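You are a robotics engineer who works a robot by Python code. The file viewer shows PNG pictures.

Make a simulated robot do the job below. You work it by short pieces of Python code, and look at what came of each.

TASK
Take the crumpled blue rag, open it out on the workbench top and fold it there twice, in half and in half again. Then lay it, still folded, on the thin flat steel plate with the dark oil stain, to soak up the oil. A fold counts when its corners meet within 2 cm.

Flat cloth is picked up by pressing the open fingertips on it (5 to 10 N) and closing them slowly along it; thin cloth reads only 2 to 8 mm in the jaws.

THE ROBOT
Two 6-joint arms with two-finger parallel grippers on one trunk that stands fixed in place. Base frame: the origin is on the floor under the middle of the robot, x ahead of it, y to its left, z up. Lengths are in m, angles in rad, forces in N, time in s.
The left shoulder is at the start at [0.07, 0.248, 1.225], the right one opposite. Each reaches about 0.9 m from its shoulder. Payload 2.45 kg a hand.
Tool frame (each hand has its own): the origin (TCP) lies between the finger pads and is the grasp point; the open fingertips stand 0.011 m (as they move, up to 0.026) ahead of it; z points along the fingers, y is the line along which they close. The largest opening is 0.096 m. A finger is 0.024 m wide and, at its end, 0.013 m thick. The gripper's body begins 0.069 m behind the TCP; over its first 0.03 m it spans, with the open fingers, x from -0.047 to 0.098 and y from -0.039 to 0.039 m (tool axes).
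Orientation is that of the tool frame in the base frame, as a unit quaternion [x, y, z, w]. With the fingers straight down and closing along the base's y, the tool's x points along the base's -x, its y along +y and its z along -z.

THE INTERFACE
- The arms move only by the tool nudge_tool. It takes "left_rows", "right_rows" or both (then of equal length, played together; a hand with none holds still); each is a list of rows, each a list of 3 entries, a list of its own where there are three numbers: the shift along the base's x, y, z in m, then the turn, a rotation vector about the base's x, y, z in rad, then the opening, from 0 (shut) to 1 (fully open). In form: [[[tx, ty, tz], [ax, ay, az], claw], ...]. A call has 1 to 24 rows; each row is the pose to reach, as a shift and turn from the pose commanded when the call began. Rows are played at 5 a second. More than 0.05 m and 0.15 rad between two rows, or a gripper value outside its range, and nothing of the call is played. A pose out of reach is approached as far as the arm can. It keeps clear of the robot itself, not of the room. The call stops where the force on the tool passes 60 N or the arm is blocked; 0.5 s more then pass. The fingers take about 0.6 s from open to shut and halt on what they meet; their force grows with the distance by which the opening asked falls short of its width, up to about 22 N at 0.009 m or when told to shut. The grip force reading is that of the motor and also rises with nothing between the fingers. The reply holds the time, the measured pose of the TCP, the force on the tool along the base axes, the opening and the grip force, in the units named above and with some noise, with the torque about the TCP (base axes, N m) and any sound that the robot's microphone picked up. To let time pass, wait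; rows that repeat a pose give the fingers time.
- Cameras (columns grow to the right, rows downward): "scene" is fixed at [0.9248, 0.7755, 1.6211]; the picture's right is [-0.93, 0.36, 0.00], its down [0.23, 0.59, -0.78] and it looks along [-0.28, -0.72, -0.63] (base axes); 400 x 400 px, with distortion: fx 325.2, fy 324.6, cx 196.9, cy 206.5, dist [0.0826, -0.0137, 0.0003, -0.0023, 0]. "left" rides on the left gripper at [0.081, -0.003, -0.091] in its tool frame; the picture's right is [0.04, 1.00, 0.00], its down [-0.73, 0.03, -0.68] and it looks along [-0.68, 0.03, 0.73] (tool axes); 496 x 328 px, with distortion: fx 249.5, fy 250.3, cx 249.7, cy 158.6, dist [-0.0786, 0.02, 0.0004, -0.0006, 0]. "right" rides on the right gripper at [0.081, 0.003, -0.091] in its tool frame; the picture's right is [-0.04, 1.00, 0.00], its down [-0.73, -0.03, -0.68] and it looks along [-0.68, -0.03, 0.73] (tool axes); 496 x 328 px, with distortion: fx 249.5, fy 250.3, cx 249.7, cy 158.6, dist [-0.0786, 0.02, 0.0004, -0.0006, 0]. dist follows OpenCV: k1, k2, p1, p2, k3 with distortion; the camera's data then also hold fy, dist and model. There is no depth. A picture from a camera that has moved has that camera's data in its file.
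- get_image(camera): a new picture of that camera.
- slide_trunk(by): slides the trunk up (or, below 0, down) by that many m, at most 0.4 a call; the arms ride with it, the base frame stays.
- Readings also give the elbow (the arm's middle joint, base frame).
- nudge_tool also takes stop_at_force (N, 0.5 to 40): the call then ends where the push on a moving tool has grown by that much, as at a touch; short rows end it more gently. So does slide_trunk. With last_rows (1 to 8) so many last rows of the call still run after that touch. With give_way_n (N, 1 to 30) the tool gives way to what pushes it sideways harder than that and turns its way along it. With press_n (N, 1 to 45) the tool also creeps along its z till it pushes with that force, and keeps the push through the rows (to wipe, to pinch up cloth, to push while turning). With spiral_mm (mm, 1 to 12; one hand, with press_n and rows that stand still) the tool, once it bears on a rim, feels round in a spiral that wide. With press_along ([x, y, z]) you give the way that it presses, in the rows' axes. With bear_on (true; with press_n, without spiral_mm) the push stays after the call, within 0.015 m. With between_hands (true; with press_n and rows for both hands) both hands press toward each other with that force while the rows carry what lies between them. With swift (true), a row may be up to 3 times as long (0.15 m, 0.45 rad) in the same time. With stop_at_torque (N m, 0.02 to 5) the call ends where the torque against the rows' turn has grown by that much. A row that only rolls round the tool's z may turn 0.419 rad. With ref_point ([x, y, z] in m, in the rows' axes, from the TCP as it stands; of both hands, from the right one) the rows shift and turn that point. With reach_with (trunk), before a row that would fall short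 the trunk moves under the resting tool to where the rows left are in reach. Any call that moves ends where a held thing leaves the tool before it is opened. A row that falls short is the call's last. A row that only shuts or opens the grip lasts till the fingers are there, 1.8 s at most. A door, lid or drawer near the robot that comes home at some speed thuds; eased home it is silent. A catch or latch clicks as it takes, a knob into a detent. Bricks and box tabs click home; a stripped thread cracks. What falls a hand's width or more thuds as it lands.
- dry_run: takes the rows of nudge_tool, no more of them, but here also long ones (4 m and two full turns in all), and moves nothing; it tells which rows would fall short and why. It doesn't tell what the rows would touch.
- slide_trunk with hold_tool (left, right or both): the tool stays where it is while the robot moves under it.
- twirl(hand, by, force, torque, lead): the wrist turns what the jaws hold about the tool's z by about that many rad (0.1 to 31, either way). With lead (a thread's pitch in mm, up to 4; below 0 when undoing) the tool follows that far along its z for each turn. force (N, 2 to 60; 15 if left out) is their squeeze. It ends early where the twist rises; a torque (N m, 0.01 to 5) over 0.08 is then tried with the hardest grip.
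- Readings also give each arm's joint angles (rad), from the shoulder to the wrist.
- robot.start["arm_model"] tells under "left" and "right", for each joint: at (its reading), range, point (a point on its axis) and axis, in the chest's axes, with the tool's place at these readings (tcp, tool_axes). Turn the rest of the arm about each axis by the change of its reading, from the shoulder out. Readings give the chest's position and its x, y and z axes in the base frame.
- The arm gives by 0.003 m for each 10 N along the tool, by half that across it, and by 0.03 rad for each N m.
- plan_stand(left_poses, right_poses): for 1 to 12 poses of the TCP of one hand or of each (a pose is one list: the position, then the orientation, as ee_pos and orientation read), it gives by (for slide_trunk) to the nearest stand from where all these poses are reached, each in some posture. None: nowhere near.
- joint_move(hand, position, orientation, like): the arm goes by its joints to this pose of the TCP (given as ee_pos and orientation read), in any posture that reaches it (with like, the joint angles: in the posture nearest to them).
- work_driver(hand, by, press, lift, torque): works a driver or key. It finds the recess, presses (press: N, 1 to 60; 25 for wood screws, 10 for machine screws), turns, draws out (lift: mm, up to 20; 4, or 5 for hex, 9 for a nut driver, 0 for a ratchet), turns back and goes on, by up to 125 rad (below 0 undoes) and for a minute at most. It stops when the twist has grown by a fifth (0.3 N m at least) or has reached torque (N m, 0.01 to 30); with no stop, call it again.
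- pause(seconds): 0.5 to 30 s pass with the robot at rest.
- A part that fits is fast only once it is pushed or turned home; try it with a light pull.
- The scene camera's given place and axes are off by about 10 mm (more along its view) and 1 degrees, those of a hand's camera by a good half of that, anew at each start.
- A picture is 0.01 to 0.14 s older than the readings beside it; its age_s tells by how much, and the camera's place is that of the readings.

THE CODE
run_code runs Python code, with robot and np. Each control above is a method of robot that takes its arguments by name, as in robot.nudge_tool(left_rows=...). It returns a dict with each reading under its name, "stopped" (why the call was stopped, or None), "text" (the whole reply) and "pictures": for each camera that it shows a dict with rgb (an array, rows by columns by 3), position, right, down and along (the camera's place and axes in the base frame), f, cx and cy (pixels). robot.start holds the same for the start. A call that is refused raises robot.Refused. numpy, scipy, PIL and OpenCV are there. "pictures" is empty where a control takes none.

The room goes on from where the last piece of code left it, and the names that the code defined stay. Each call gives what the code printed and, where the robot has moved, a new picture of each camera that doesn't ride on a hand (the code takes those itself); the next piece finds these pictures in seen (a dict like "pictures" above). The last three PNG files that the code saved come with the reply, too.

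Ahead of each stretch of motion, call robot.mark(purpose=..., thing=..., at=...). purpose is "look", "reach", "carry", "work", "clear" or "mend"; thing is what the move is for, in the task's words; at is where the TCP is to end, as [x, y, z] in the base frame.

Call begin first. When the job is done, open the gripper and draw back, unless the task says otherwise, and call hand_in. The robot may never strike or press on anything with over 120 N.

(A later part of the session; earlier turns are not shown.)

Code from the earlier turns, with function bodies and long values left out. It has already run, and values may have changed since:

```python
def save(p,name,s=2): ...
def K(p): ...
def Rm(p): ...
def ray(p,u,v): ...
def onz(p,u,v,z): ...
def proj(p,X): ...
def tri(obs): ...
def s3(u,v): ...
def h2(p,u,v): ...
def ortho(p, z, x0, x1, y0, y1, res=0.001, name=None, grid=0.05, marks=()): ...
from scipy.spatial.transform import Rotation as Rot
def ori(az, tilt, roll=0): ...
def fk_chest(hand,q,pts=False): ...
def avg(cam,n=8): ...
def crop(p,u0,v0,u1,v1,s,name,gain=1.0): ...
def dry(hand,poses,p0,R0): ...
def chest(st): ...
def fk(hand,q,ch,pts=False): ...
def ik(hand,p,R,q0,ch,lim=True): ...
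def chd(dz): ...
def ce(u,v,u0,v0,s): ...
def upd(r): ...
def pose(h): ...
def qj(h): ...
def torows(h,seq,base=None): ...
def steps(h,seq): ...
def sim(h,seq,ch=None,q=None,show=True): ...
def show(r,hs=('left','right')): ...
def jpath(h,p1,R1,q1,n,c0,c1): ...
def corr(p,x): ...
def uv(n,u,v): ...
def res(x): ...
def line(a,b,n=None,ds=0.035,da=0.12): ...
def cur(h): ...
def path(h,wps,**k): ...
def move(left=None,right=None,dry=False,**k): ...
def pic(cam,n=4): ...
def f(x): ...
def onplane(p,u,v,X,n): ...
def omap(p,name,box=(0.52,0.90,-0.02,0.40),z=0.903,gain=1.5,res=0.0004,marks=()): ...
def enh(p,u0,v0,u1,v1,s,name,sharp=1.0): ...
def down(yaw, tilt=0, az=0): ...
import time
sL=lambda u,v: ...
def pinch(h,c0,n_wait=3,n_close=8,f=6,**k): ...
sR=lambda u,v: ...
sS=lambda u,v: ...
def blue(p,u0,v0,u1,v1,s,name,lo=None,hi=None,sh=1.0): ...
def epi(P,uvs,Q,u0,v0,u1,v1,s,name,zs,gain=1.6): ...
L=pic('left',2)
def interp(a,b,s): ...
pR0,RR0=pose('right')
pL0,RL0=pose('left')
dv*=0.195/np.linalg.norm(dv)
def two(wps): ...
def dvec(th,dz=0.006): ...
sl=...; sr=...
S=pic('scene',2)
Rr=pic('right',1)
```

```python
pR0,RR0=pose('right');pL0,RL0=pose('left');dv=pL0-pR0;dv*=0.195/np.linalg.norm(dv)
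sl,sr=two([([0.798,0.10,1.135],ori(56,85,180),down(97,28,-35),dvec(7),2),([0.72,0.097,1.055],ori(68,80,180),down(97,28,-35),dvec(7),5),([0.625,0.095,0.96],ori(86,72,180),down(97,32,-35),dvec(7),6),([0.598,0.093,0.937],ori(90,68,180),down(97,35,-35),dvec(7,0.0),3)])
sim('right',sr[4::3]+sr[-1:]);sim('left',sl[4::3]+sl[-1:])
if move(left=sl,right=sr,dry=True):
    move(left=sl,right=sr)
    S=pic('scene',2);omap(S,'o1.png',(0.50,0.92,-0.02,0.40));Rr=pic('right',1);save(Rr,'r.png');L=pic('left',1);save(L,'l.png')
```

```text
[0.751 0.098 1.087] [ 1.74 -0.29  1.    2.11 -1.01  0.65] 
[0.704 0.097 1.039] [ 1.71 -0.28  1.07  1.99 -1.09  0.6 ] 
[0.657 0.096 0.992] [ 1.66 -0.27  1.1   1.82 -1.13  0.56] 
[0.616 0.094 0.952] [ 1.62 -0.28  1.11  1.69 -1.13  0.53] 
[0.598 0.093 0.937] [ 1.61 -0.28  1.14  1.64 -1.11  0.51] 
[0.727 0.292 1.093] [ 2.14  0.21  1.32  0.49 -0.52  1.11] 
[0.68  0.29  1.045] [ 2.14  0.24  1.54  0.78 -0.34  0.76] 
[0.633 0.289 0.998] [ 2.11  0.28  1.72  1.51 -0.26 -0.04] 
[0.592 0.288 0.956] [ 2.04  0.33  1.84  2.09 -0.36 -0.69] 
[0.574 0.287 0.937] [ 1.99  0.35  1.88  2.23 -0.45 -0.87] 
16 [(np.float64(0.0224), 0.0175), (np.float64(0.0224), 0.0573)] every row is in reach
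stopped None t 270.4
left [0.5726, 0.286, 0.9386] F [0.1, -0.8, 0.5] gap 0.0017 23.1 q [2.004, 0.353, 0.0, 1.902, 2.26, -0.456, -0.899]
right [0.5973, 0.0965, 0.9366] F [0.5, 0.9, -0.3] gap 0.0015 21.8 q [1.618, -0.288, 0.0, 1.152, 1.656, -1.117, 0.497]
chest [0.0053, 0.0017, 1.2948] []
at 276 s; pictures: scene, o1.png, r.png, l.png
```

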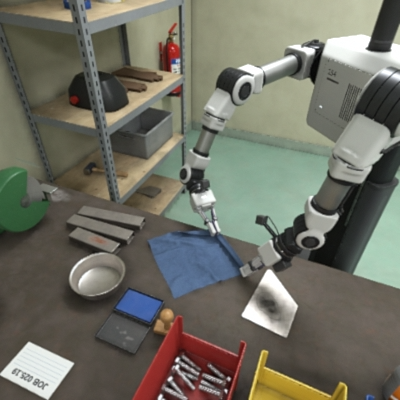

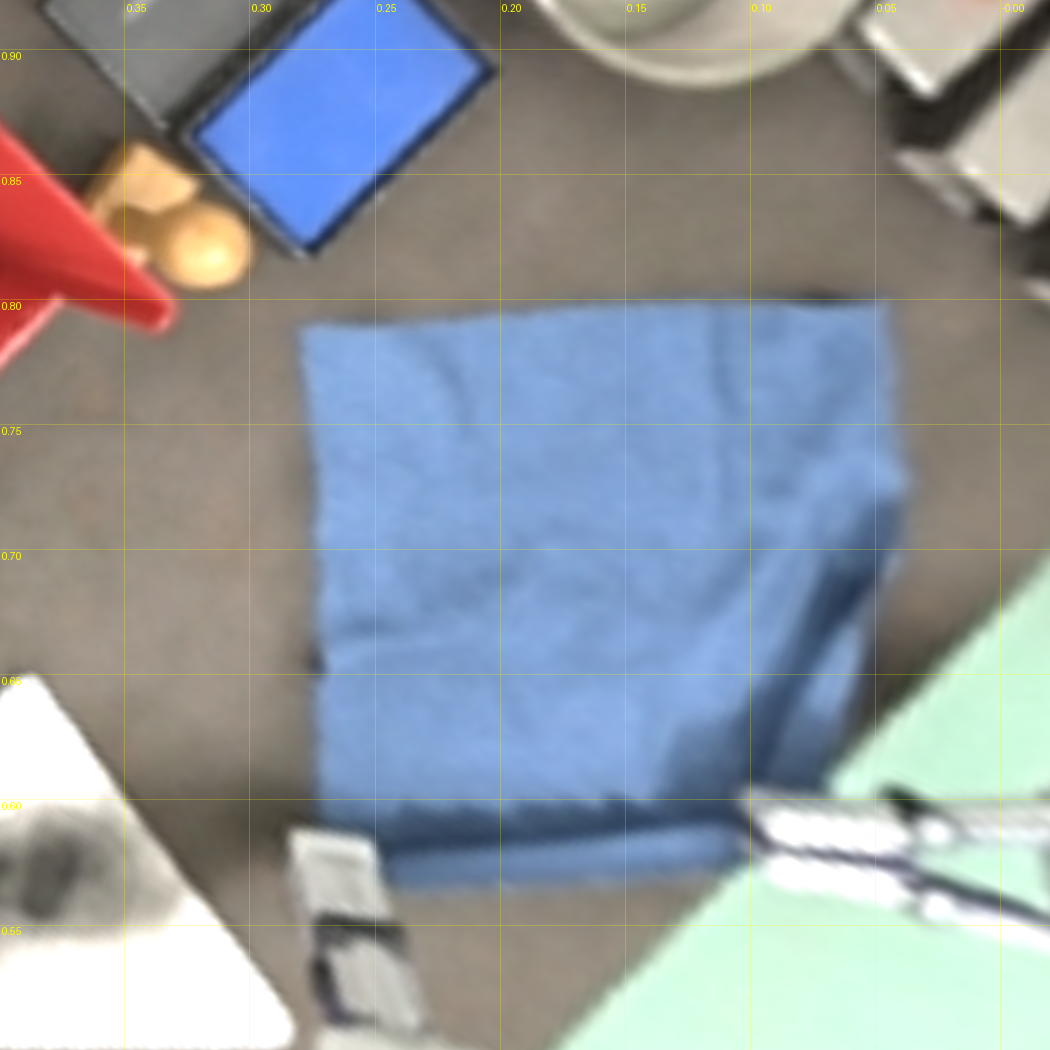

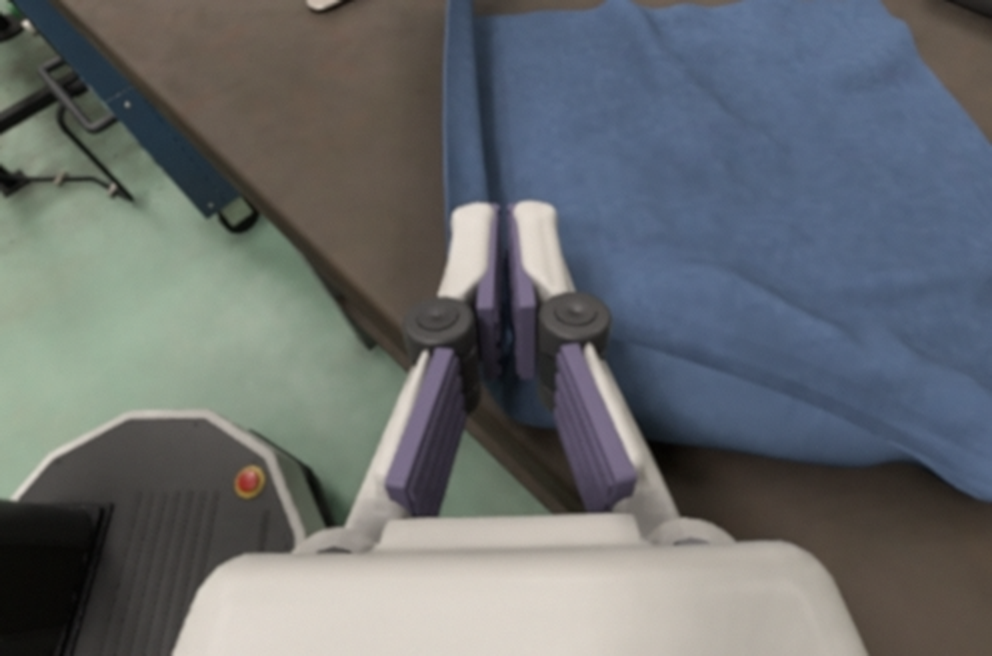

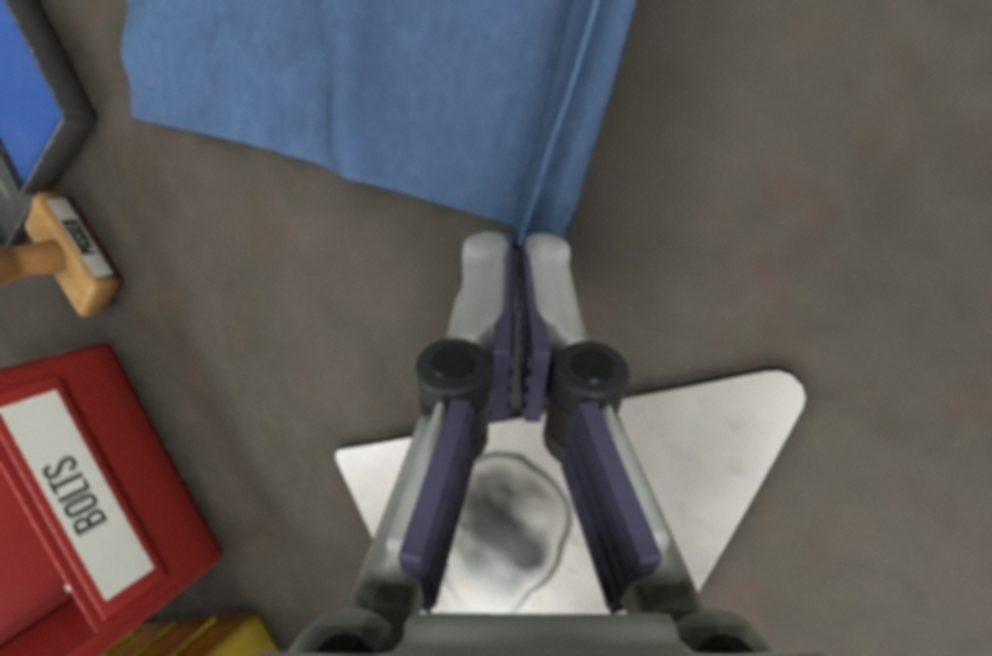

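```python
def lowest(R,gap=0.0):
    M=R.as_matrix();ah=0.026 if gap<0.03 else 0.024
    return min((M@np.array([sx*0.012,sy*(gap/2+0.013),ah]))[2] for sx in(-1,1) for sy in(-1,1))
RLf=down(99,22,-25);RRf=ori(88,66,180)
print(lowest(RLf),lowest(RLf,0.02),lowest(RRf),lowest(RRf,0.04))
sl=path('left',[([0.552,0.28,0.943],interp(pose('left')[1],RLf,.5),0,3),([0.538,0.274,0.941],RLf,0,3)])
sr=path('right',[([0.582,0.088,0.935],RRf,0,3),([0.572,0.080,0.930],RRf,0,3)])
sim('left',sl[::2]+sl[-1:]);sim('right',sr[-1:])
if move(left=sl,right=sr,dry=True):
    move(left=sl,right=sr)
    S=pic('scene',2);omap(S,'o1.png',(0.48,0.90,-0.02,0.40));Rr=pic('right',1);save(Rr,'r.png');L=pic('left',1);save(L,'l.png')
```

```text
-0.03065782663360716 -0.03376345604229357 -0.021537698211682017 -0.020724224925530416
[0.566 0.284 0.94 ] [ 2.01  0.33  1.91  2.3  -0.42 -0.91] 
[0.552 0.28  0.943] [ 2.04  0.29  1.95  2.44 -0.36 -1.  ] 
[0.543 0.276 0.942] [ 2.05  0.24  1.97  2.58 -0.3  -1.08] 
[0.538 0.274 0.941] [ 2.06  0.21  1.98  2.65 -0.27 -1.12] 
[0.572 0.08  0.93 ] [ 1.66 -0.29  1.3   1.73 -1.09  0.39] 
6 [(np.float64(0.0073), 0.0406), (np.float64(0.0059), 0.0183)] every row is in reach
stopped None t 282.2
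left [0.5381, 0.2731, 0.9413] F [0.0, -2.6, 0.4] gap 0.0008 19.8 q [2.065, 0.208, 0.0, 1.995, 2.667, -0.284, -1.141]
right [0.5707, 0.0792, 0.9298] F [-0.1, 1.8, 0.3] gap 0.0015 22.0 q [1.676, -0.291, 0.0, 1.332, 1.737, -1.093, 0.367]
chest [0.0052, 0.0017, 1.2948] []
at 283 s; pictures: scene, o1.png, r.png, l.png
```

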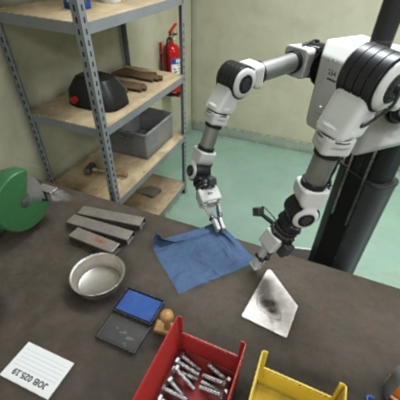

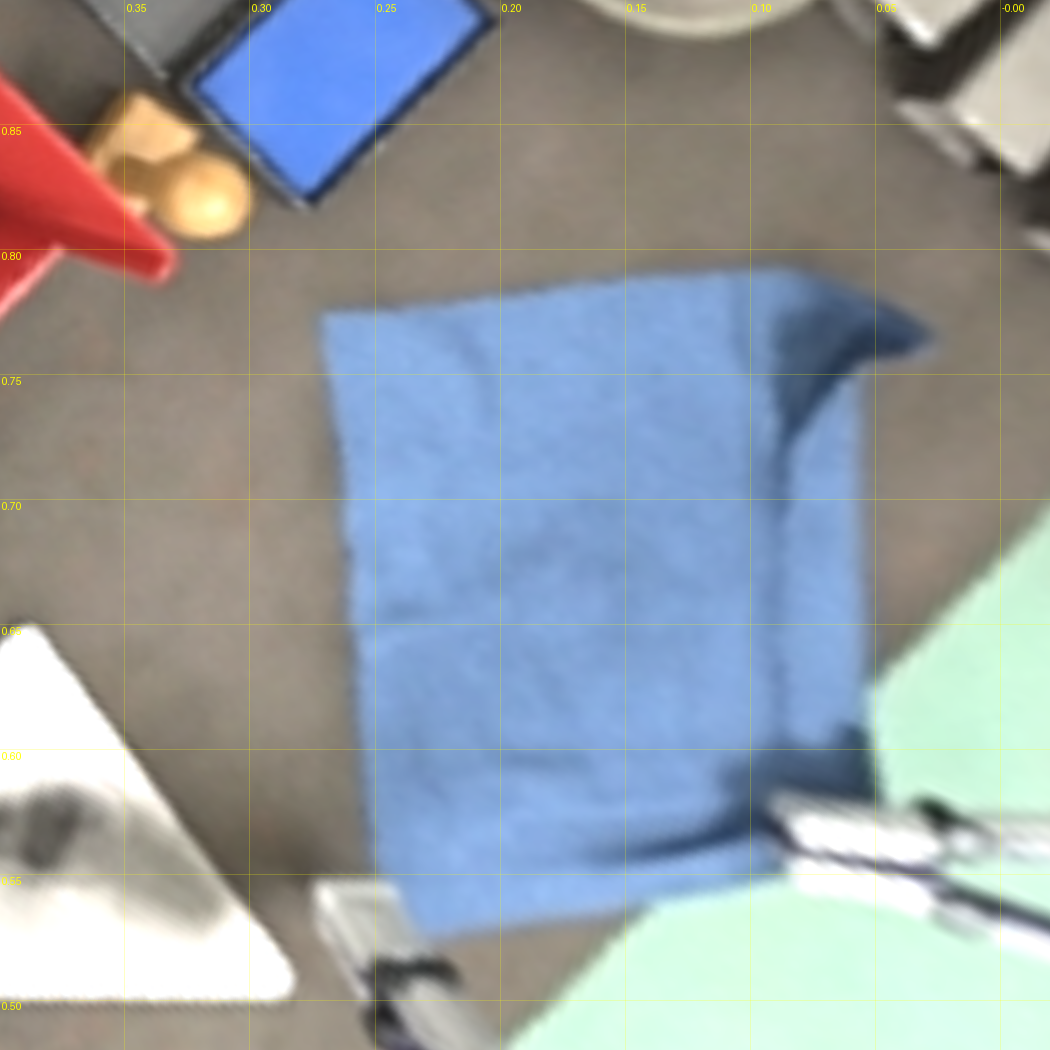

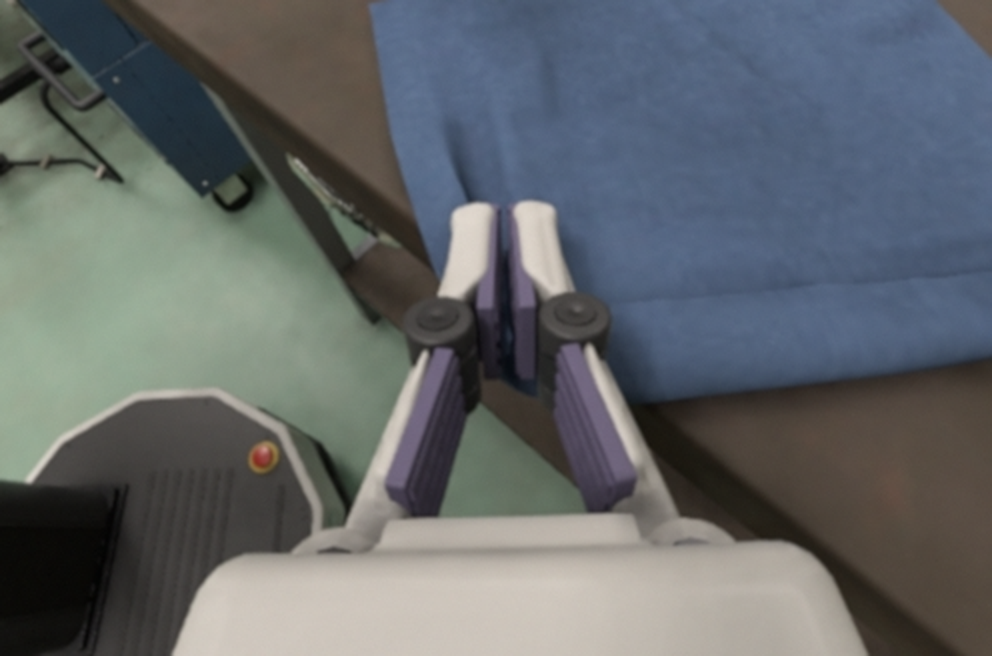

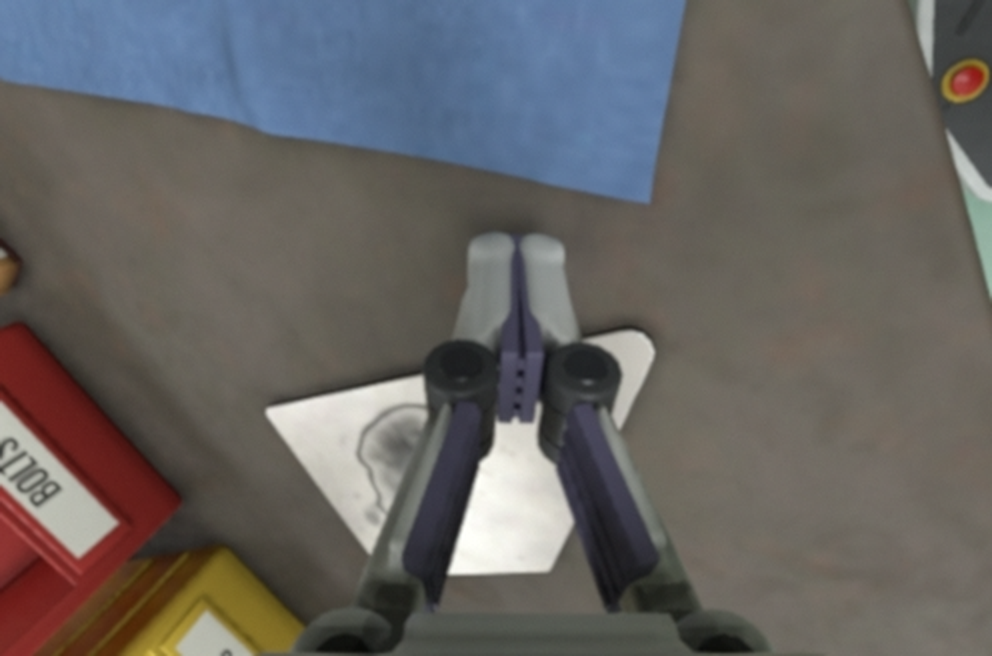

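```python
S=pic('scene',8);L=pic('left',2);Rr=pic('right',2)
enh(S,145,215,265,300,11,'s.png',0.7)
print('c',onz(*h2(L,650,204),0.903))
omap(Rr,'o1.png',(0.48,0.76,-0.02,0.26),res=0.0003)
sl=path('left',[([0.56,0.27,0.985],down(98,18,-45),0.3,3),([0.63,0.255,1.0],down(97,12,-75),0.8,5),([0.69,0.24,0.96],down(96),0.9,5)])
sr=path('right',[([0.585,0.06,0.945],ori(75,66,180),0,6),([0.603,0.05,0.937],ori(62,66,180),0,6)])
sim('left',sl);sim('right',sr[::4]+sr[-1:]);move(left=sl,right=sr,dry=True)
```

```text
c [0.515  0.2454 0.903 ]
[0.545 0.272 0.956] [ 2.09  0.21  1.94  2.32 -0.18 -0.79] 
[0.553 0.271 0.97 ] [ 2.13  0.21  1.9   1.67 -0.14 -0.13] 
[0.56  0.27  0.985] [ 2.15  0.21  1.86  0.97 -0.17  0.58] 
[0.574 0.267 0.988] [ 2.14  0.19  1.79  0.66 -0.24  0.91] 
[0.588 0.264 0.991] [ 2.12  0.16  1.71  0.49 -0.32  1.1 ] 
[0.602 0.261 0.994] [ 2.1   0.14  1.63  0.39 -0.4   1.22] 
[0.616 0.258 0.997] [ 2.08  0.12  1.54  0.33 -0.49  1.3 ] 
[0.63  0.255 1.   ] [ 2.05  0.11  1.45  0.29 -0.59  1.36] 
[0.642 0.252 0.992] [ 2.01  0.08  1.37  0.23 -0.62  1.43] 
[0.654 0.249 0.984] [ 1.97  0.05  1.29  0.17 -0.66  1.51] 
[0.666 0.246 0.976] [ 1.93  0.03  1.21  0.11 -0.7   1.57] 
[0.678 0.243 0.968] [ 1.88  0.    1.11  0.06 -0.75  1.63] 
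[0.69 0.24 0.96] [ 1.82 -0.02  1.01  0.01 -0.81  1.69] 
[0.573 0.076 0.932] [ 1.68 -0.29  1.34  1.78 -1.08  0.36] 
[0.583 0.063 0.942] [ 1.72 -0.29  1.46  1.96 -1.08  0.28] 
[0.594 0.055 0.941] [ 1.73 -0.3   1.52  2.15 -1.07  0.22] 
[0.603 0.05  0.937] [ 1.73 -0.32  1.54  2.3  -1.06  0.18] 
13 [(np.float64(0.0163), 0.0453), (np.float64(0.0047), 0.0378)] every row is in reach
at 283 s; pictures: scene, s.png, o1.png
```

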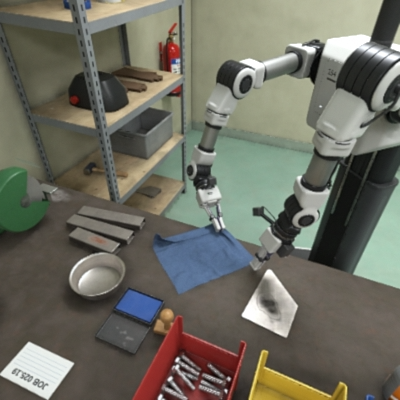

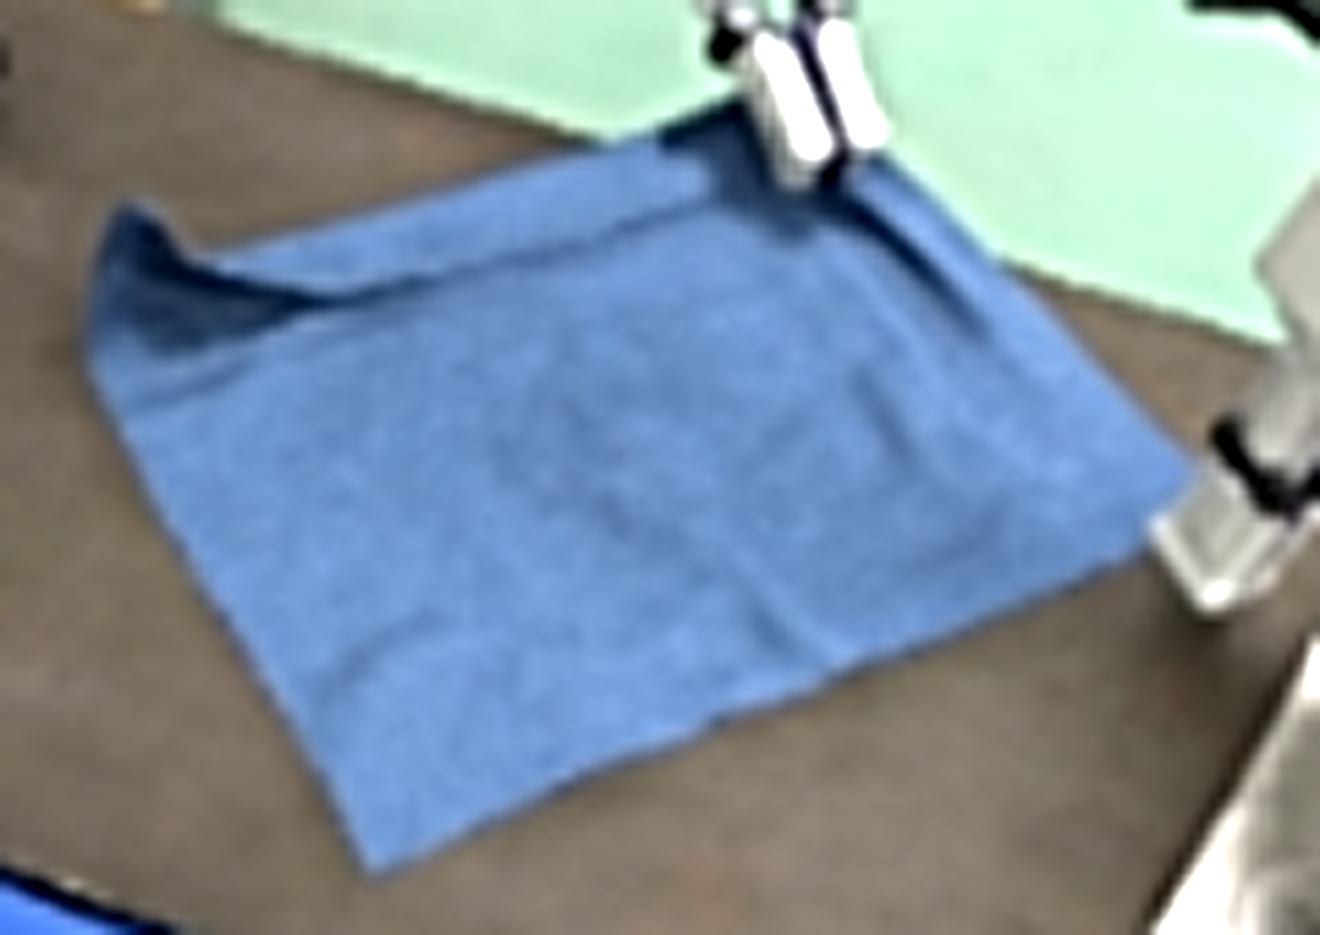

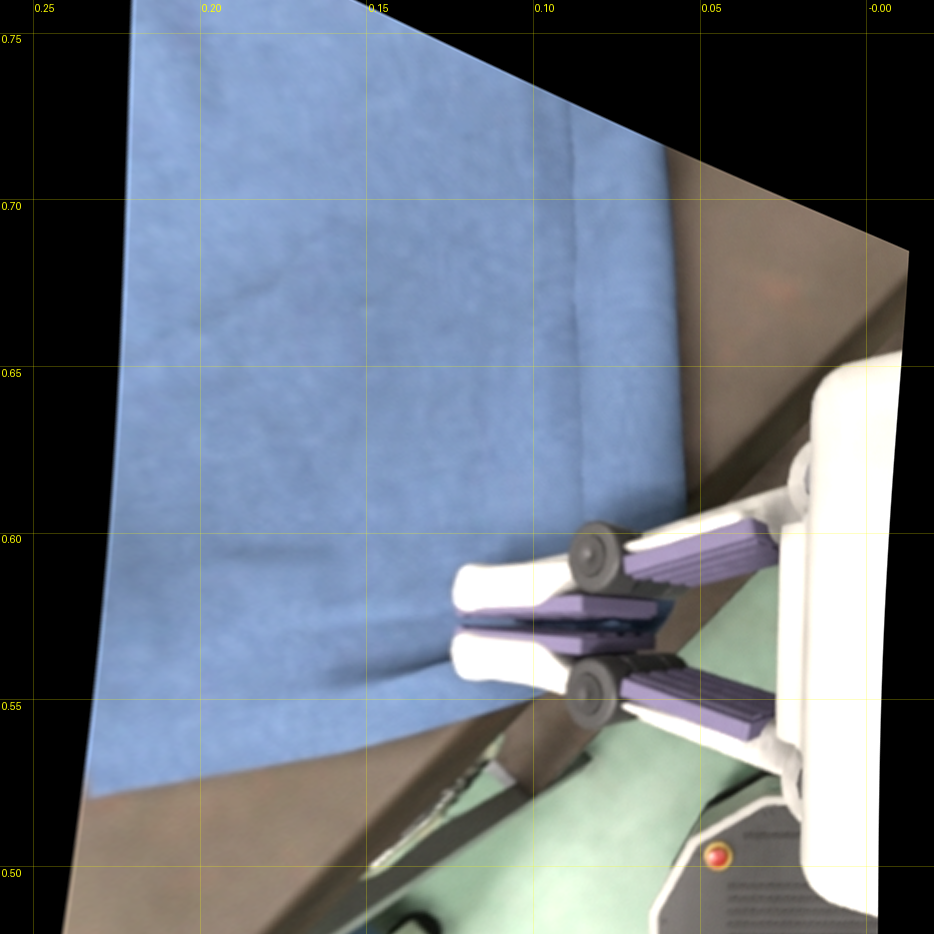

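```python
sl=path('left',[([0.555,0.27,0.975],down(98,24,-55),0.3,4),([0.62,0.255,0.99],down(97,15,-80),0.8,5),([0.69,0.24,0.95],down(96),0.9,5)])
sr=path('right',[([0.575,0.045,0.945],ori(75,66,180),0,7),([0.595,0.035,0.937],ori(62,66,180),0,7)])
sim('left',sl[:7]);sim('right',sr[-1:])
if move(left=sl,right=sr,dry=True):
    robot.mark(purpose='work',thing='smooth the blue rag flat on the workbench top',at=[0.69,0.24,0.92])
    move(left=sl,right=sr)
    S=pic('scene',2);omap(S,'o1.png',(0.48,0.90,-0.02,0.40));Rr=pic('right',1);save(Rr,'r.png')
```

```text
[0.542 0.272 0.95 ] [ 2.08  0.23  1.95  2.34 -0.23 -0.83] 
[0.547 0.272 0.958] [ 2.09  0.25  1.92  1.95 -0.2  -0.45] 
[0.551 0.271 0.967] [ 2.11  0.27  1.89  1.54 -0.22 -0.05] 
[0.555 0.27  0.975] [ 2.12  0.29  1.86  1.22 -0.26  0.26] 
[0.568 0.267 0.978] [ 2.11  0.25  1.79  0.93 -0.29  0.59] 
[0.581 0.264 0.981] [ 2.1   0.22  1.72  0.72 -0.35  0.84] 
[0.594 0.261 0.984] [ 2.08  0.19  1.64  0.56 -0.42  1.02] 
[0.595 0.035 0.937] [ 1.74 -0.29  1.59  2.29 -1.09  0.15] 
14 [(np.float64(0.0164), 0.0525), (np.float64(0.0054), 0.0324)] every row is in reach
stopped None t 286.3
left [0.6895, 0.2407, 0.95] F [-0.2, 1.1, -0.3] gap 0.0859 0.1 q [1.817, -0.016, 0.0, 1.023, 0.002, -0.796, 1.696]
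right [0.5954, 0.0341, 0.9373] F [0.1, 0.3, -0.1] gap 0.0015 22.4 q [1.751, -0.295, 0.0, 1.609, 2.29, -1.101, 0.147]
chest [0.0066, 0.001, 1.2962] []
at 286 s; pictures: scene, o1.png, r.png
```

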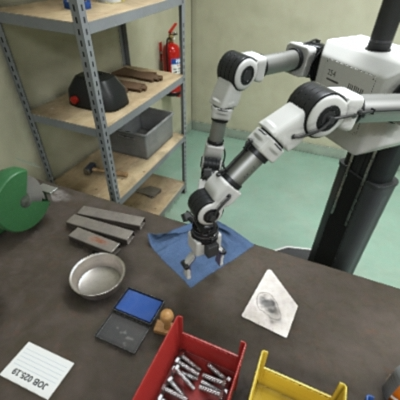

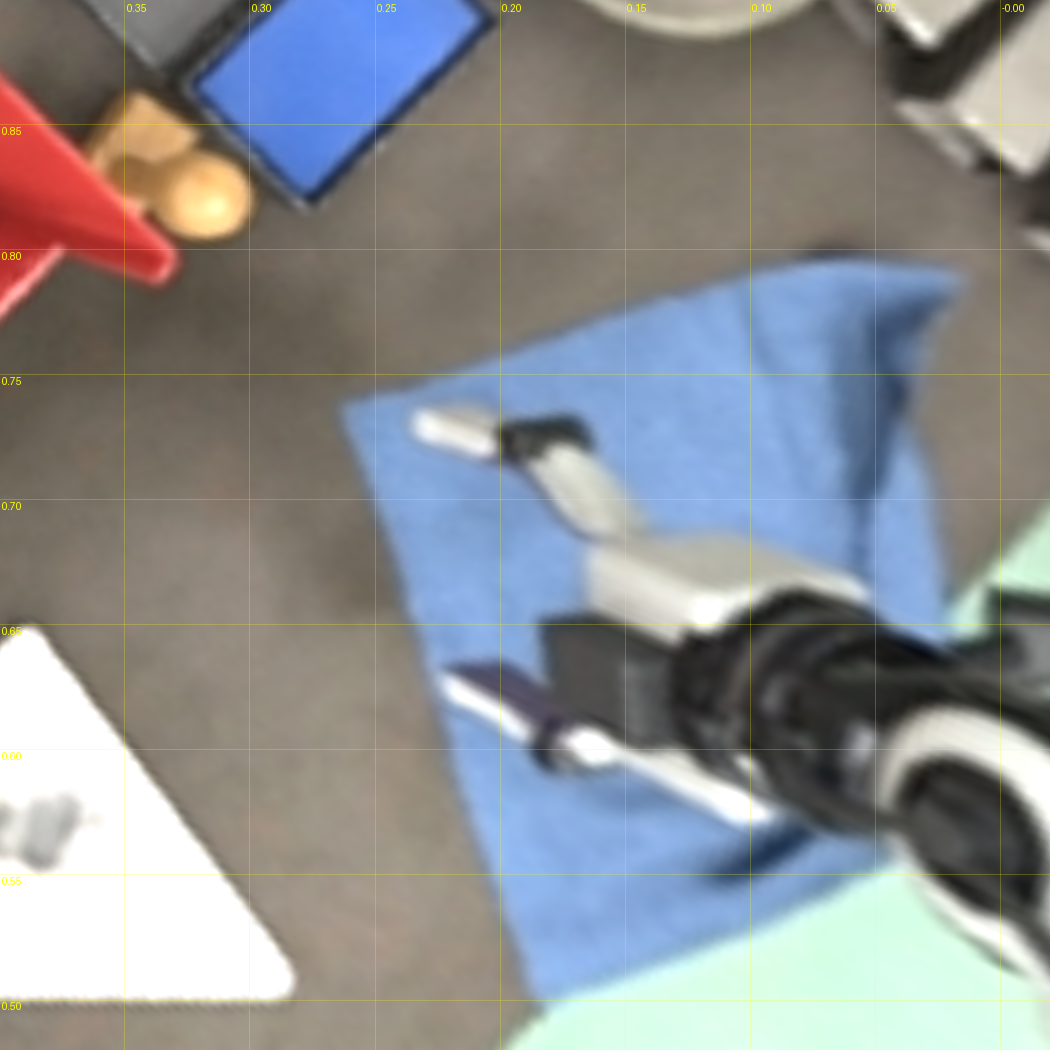

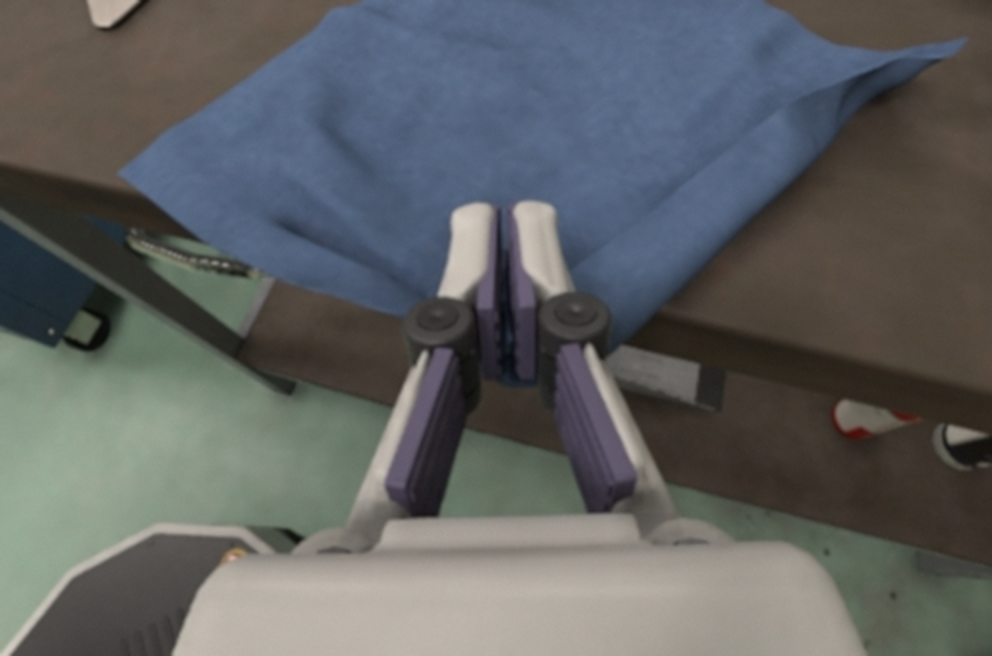

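```python
robot.mark(purpose='mend',thing='slide the open blue rag back onto the workbench top',at=[0.72,0.285,0.918])
Rp=down(107)
move(left=path('left',[([0.675,0.213,0.932],Rp,0.9,2)]))
r=move(left=path('left',[([0.675,0.213,0.908],Rp,0.9,5)]),stop_at_force=4)
pL,RL=pose('left');pR,RR=pose('right')
d=np.array([0.045,0.068,0]);Rz=Rot.from_euler('z',-4,degrees=True)
pR1=pL+d+Rz.apply(pR-pL);print(pR1)
sl=path('left',[(pL+[0,0,-0.0012],RL,0.9,1),(pL+d+[0,0,-0.0012],Rz*RL,0.9,8)])
sr=path('right',[(pR,RR,0,1),(pR1,ori(80,68,180),0,8)])
sim('right',sr[-1:]);move(left=sl,right=sr,dry=True)
```

```text
stopped None t 287.8
left [0.6757, 0.2138, 0.93] F [-0.2, 0.0, 0.4] gap 0.0859 0.0 q [1.812, -0.063, 0.0, 1.089, 0.021, -0.717, 1.906]
chest [0.0065, 0.0008, 1.2962] []
stopped stopped in row 5 (left hand): the force on the tool changed by as much as was asked; the commanded pose now lies on the row's line, as far along as the tool got t 289.4
left [0.6761, 0.2121, 0.9164] F [0.1, 0.6, 1.2] gap 0.0862 0.5 q [1.778, -0.066, 0.0, 1.065, 0.019, -0.707, 1.911]
chest [0.0062, 0.0008, 1.2962] []
[0.6281 0.1081 0.9373]
[0.628 0.108 0.937] [ 1.6  -0.32  1.11  1.83 -1.01  0.51] 
9 [(np.float64(0.0102), 0.0087), (np.float64(0.0101), 0.0394)] every row is in reach
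at 289 s; pictures: scene
```

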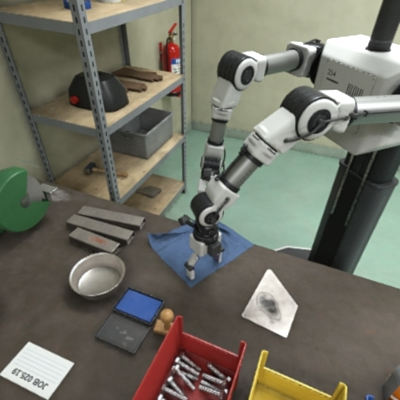

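```python
sr=path('right',[(pR,RR,0,1),(pR1-[0,0.005,0],ori(78,68,180),0,8)])
if move(left=sl,right=sr,dry=True):
    move(left=sl,right=sr)
    S=pic('scene',2);omap(S,'o1.png',(0.48,0.90,-0.02,0.40));Rr=pic('right',1);save(Rr,'r.png')
```

```text
9 [(np.float64(0.0102), 0.0087), (np.float64(0.0096), 0.0351)] every row is in reach
stopped None t 291.6
left [0.7203, 0.2812, 0.9164] F [-0.3, -1.2, 6.1] gap 0.087 2.3 q [1.621, 0.051, 0.0, 0.675, -0.003, -0.946, 1.744]
right [0.6298, 0.102, 0.9377] F [-0.3, 0.7, -0.3] gap 0.0015 21.8 q [1.634, -0.318, 0.0, 1.182, 1.89, -1.016, 0.463]
chest [0.0065, 0.0009, 1.2937] []
at 292 s; pictures: scene, o1.png, r.png
```

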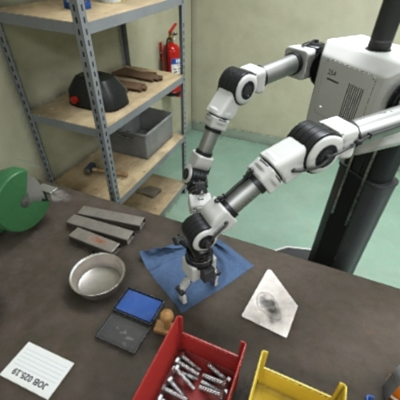

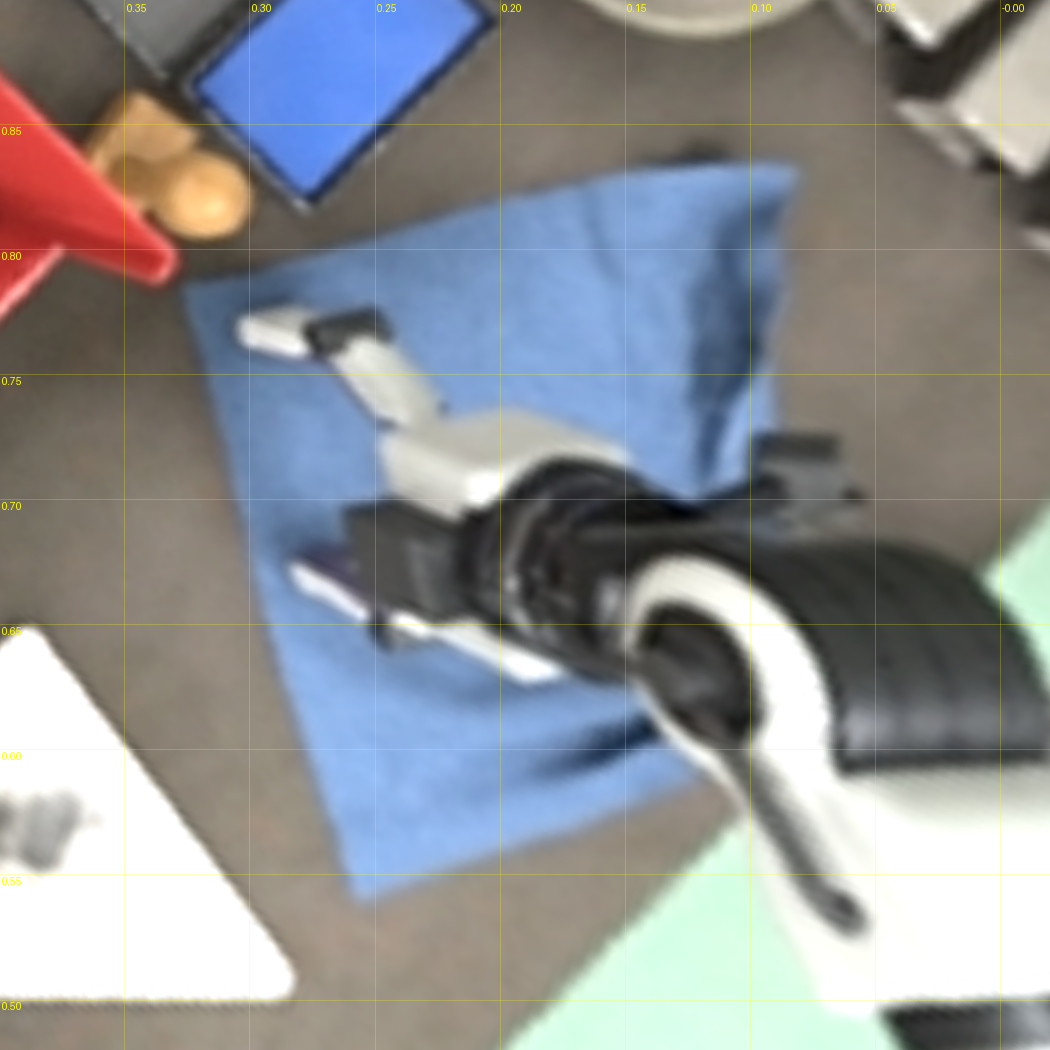

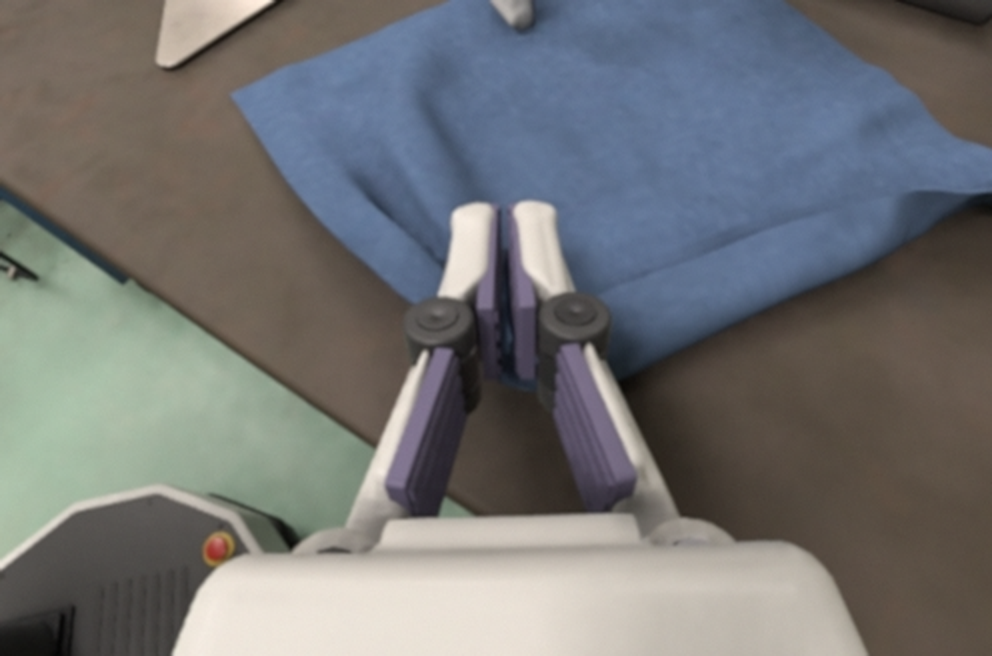

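```python
p,R=pose('right')
robot.mark(purpose='clear',thing='corner of the blue rag',at=[0.615,0.04,0.965])
sr=path('right',[(p+[0,-0.005,0],R,0.3,2),(p+[-0.004,-0.03,0.004],R,0.5,2),([0.618,0.04,0.965],R,0.5,3)])
move(right=sr);time.sleep(1)
S=pic('scene',2);omap(S,'o1.png',(0.48,0.90,-0.02,0.40));Rr=pic('right',2);enh(Rr,60,0,496,260,3,'r.png',0.6)
```

```text
stopped None t 293.8
right [0.6165, 0.0416, 0.9661] F [-1.0, 0.2, -1.0] gap 0.0477 0.0 q [1.745, -0.223, 0.0, 1.388, 1.85, -1.094, 0.375]
chest [0.0063, 0.0004, 1.2937] []
at 294 s; pictures: scene, o1.png, r.png
```

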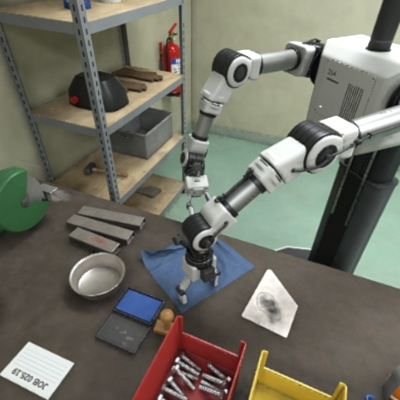

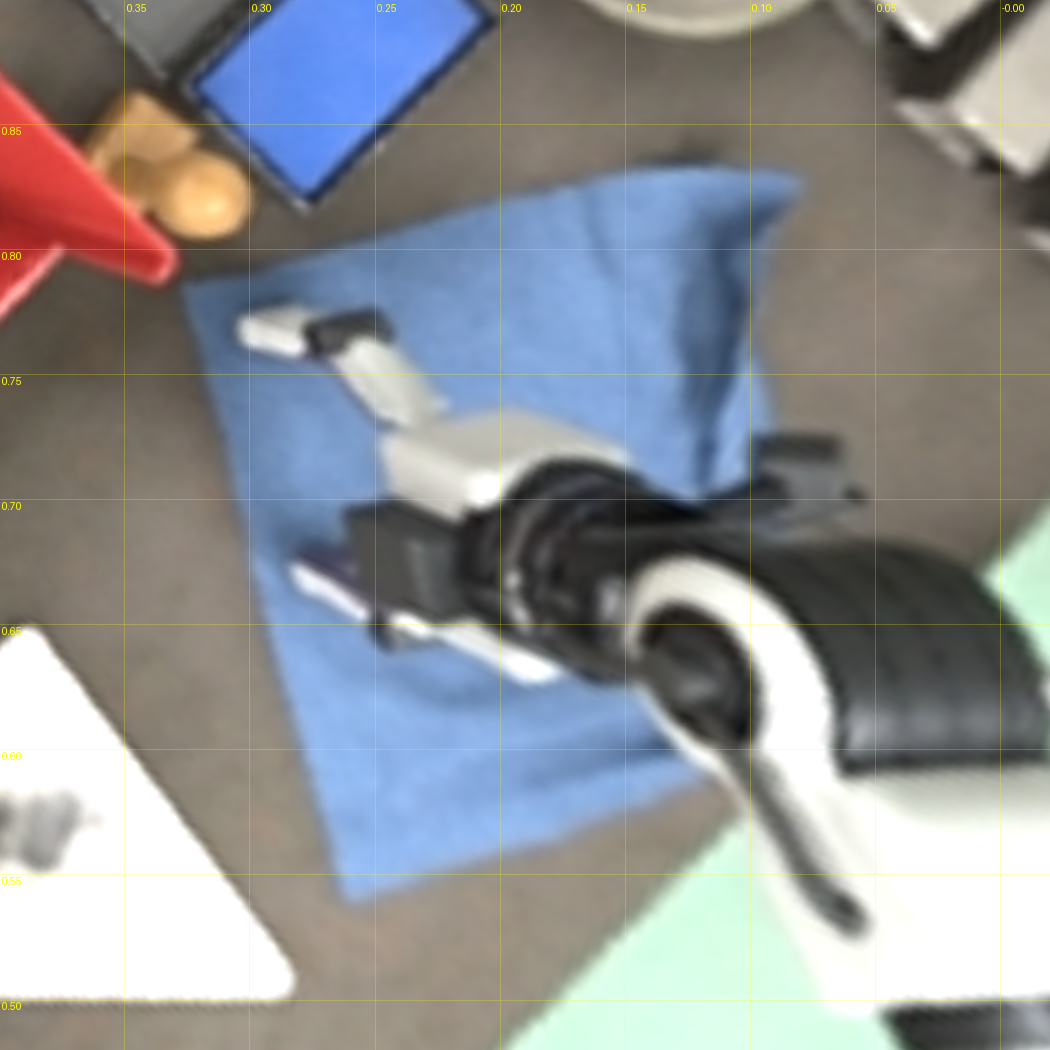

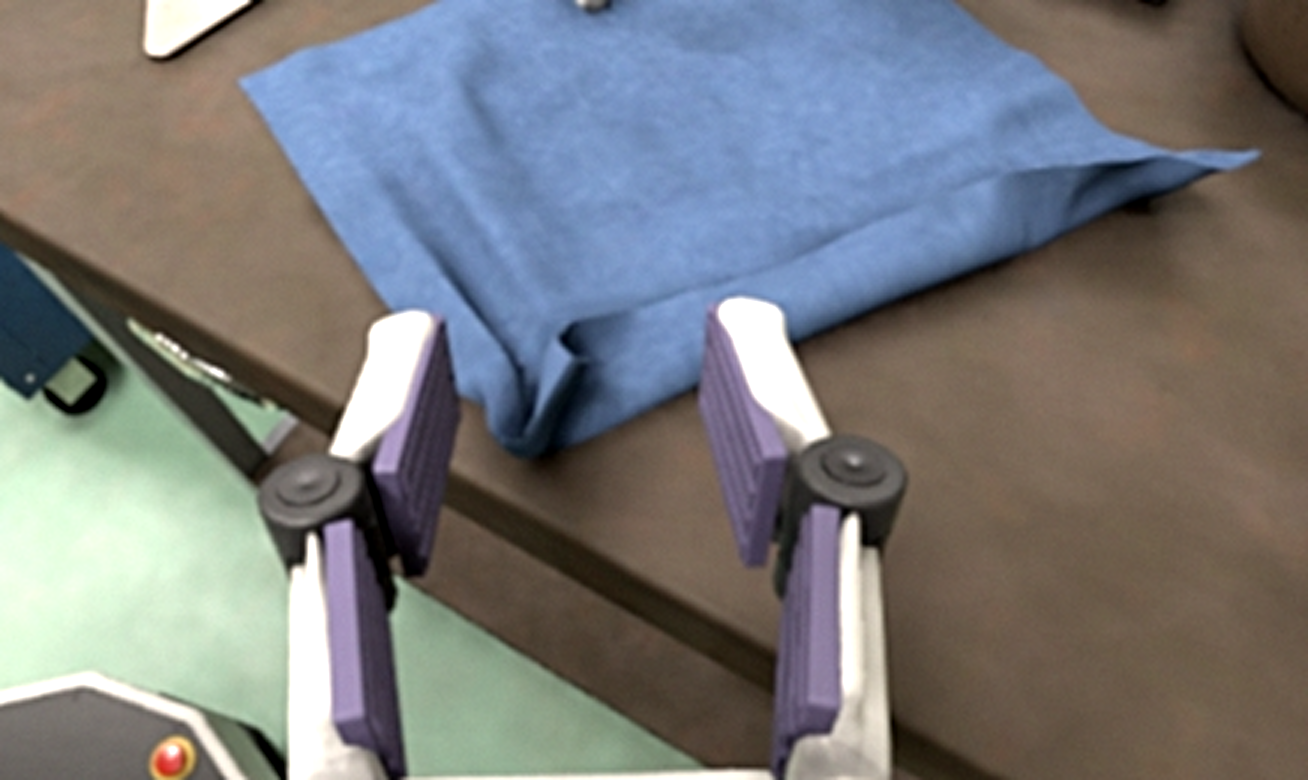

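```python
Rr=pic('right',10);blue(Rr,195,85,295,165,13,'r.png',sh=0.8);omap(Rr,'o1.png',(0.56,0.72,0.03,0.19),z=0.915,res=0.00016)
L=pic('left',2);save(L,'l.png')
```

```text
at 294 s; pictures: r.png, o1.png, l.png
```

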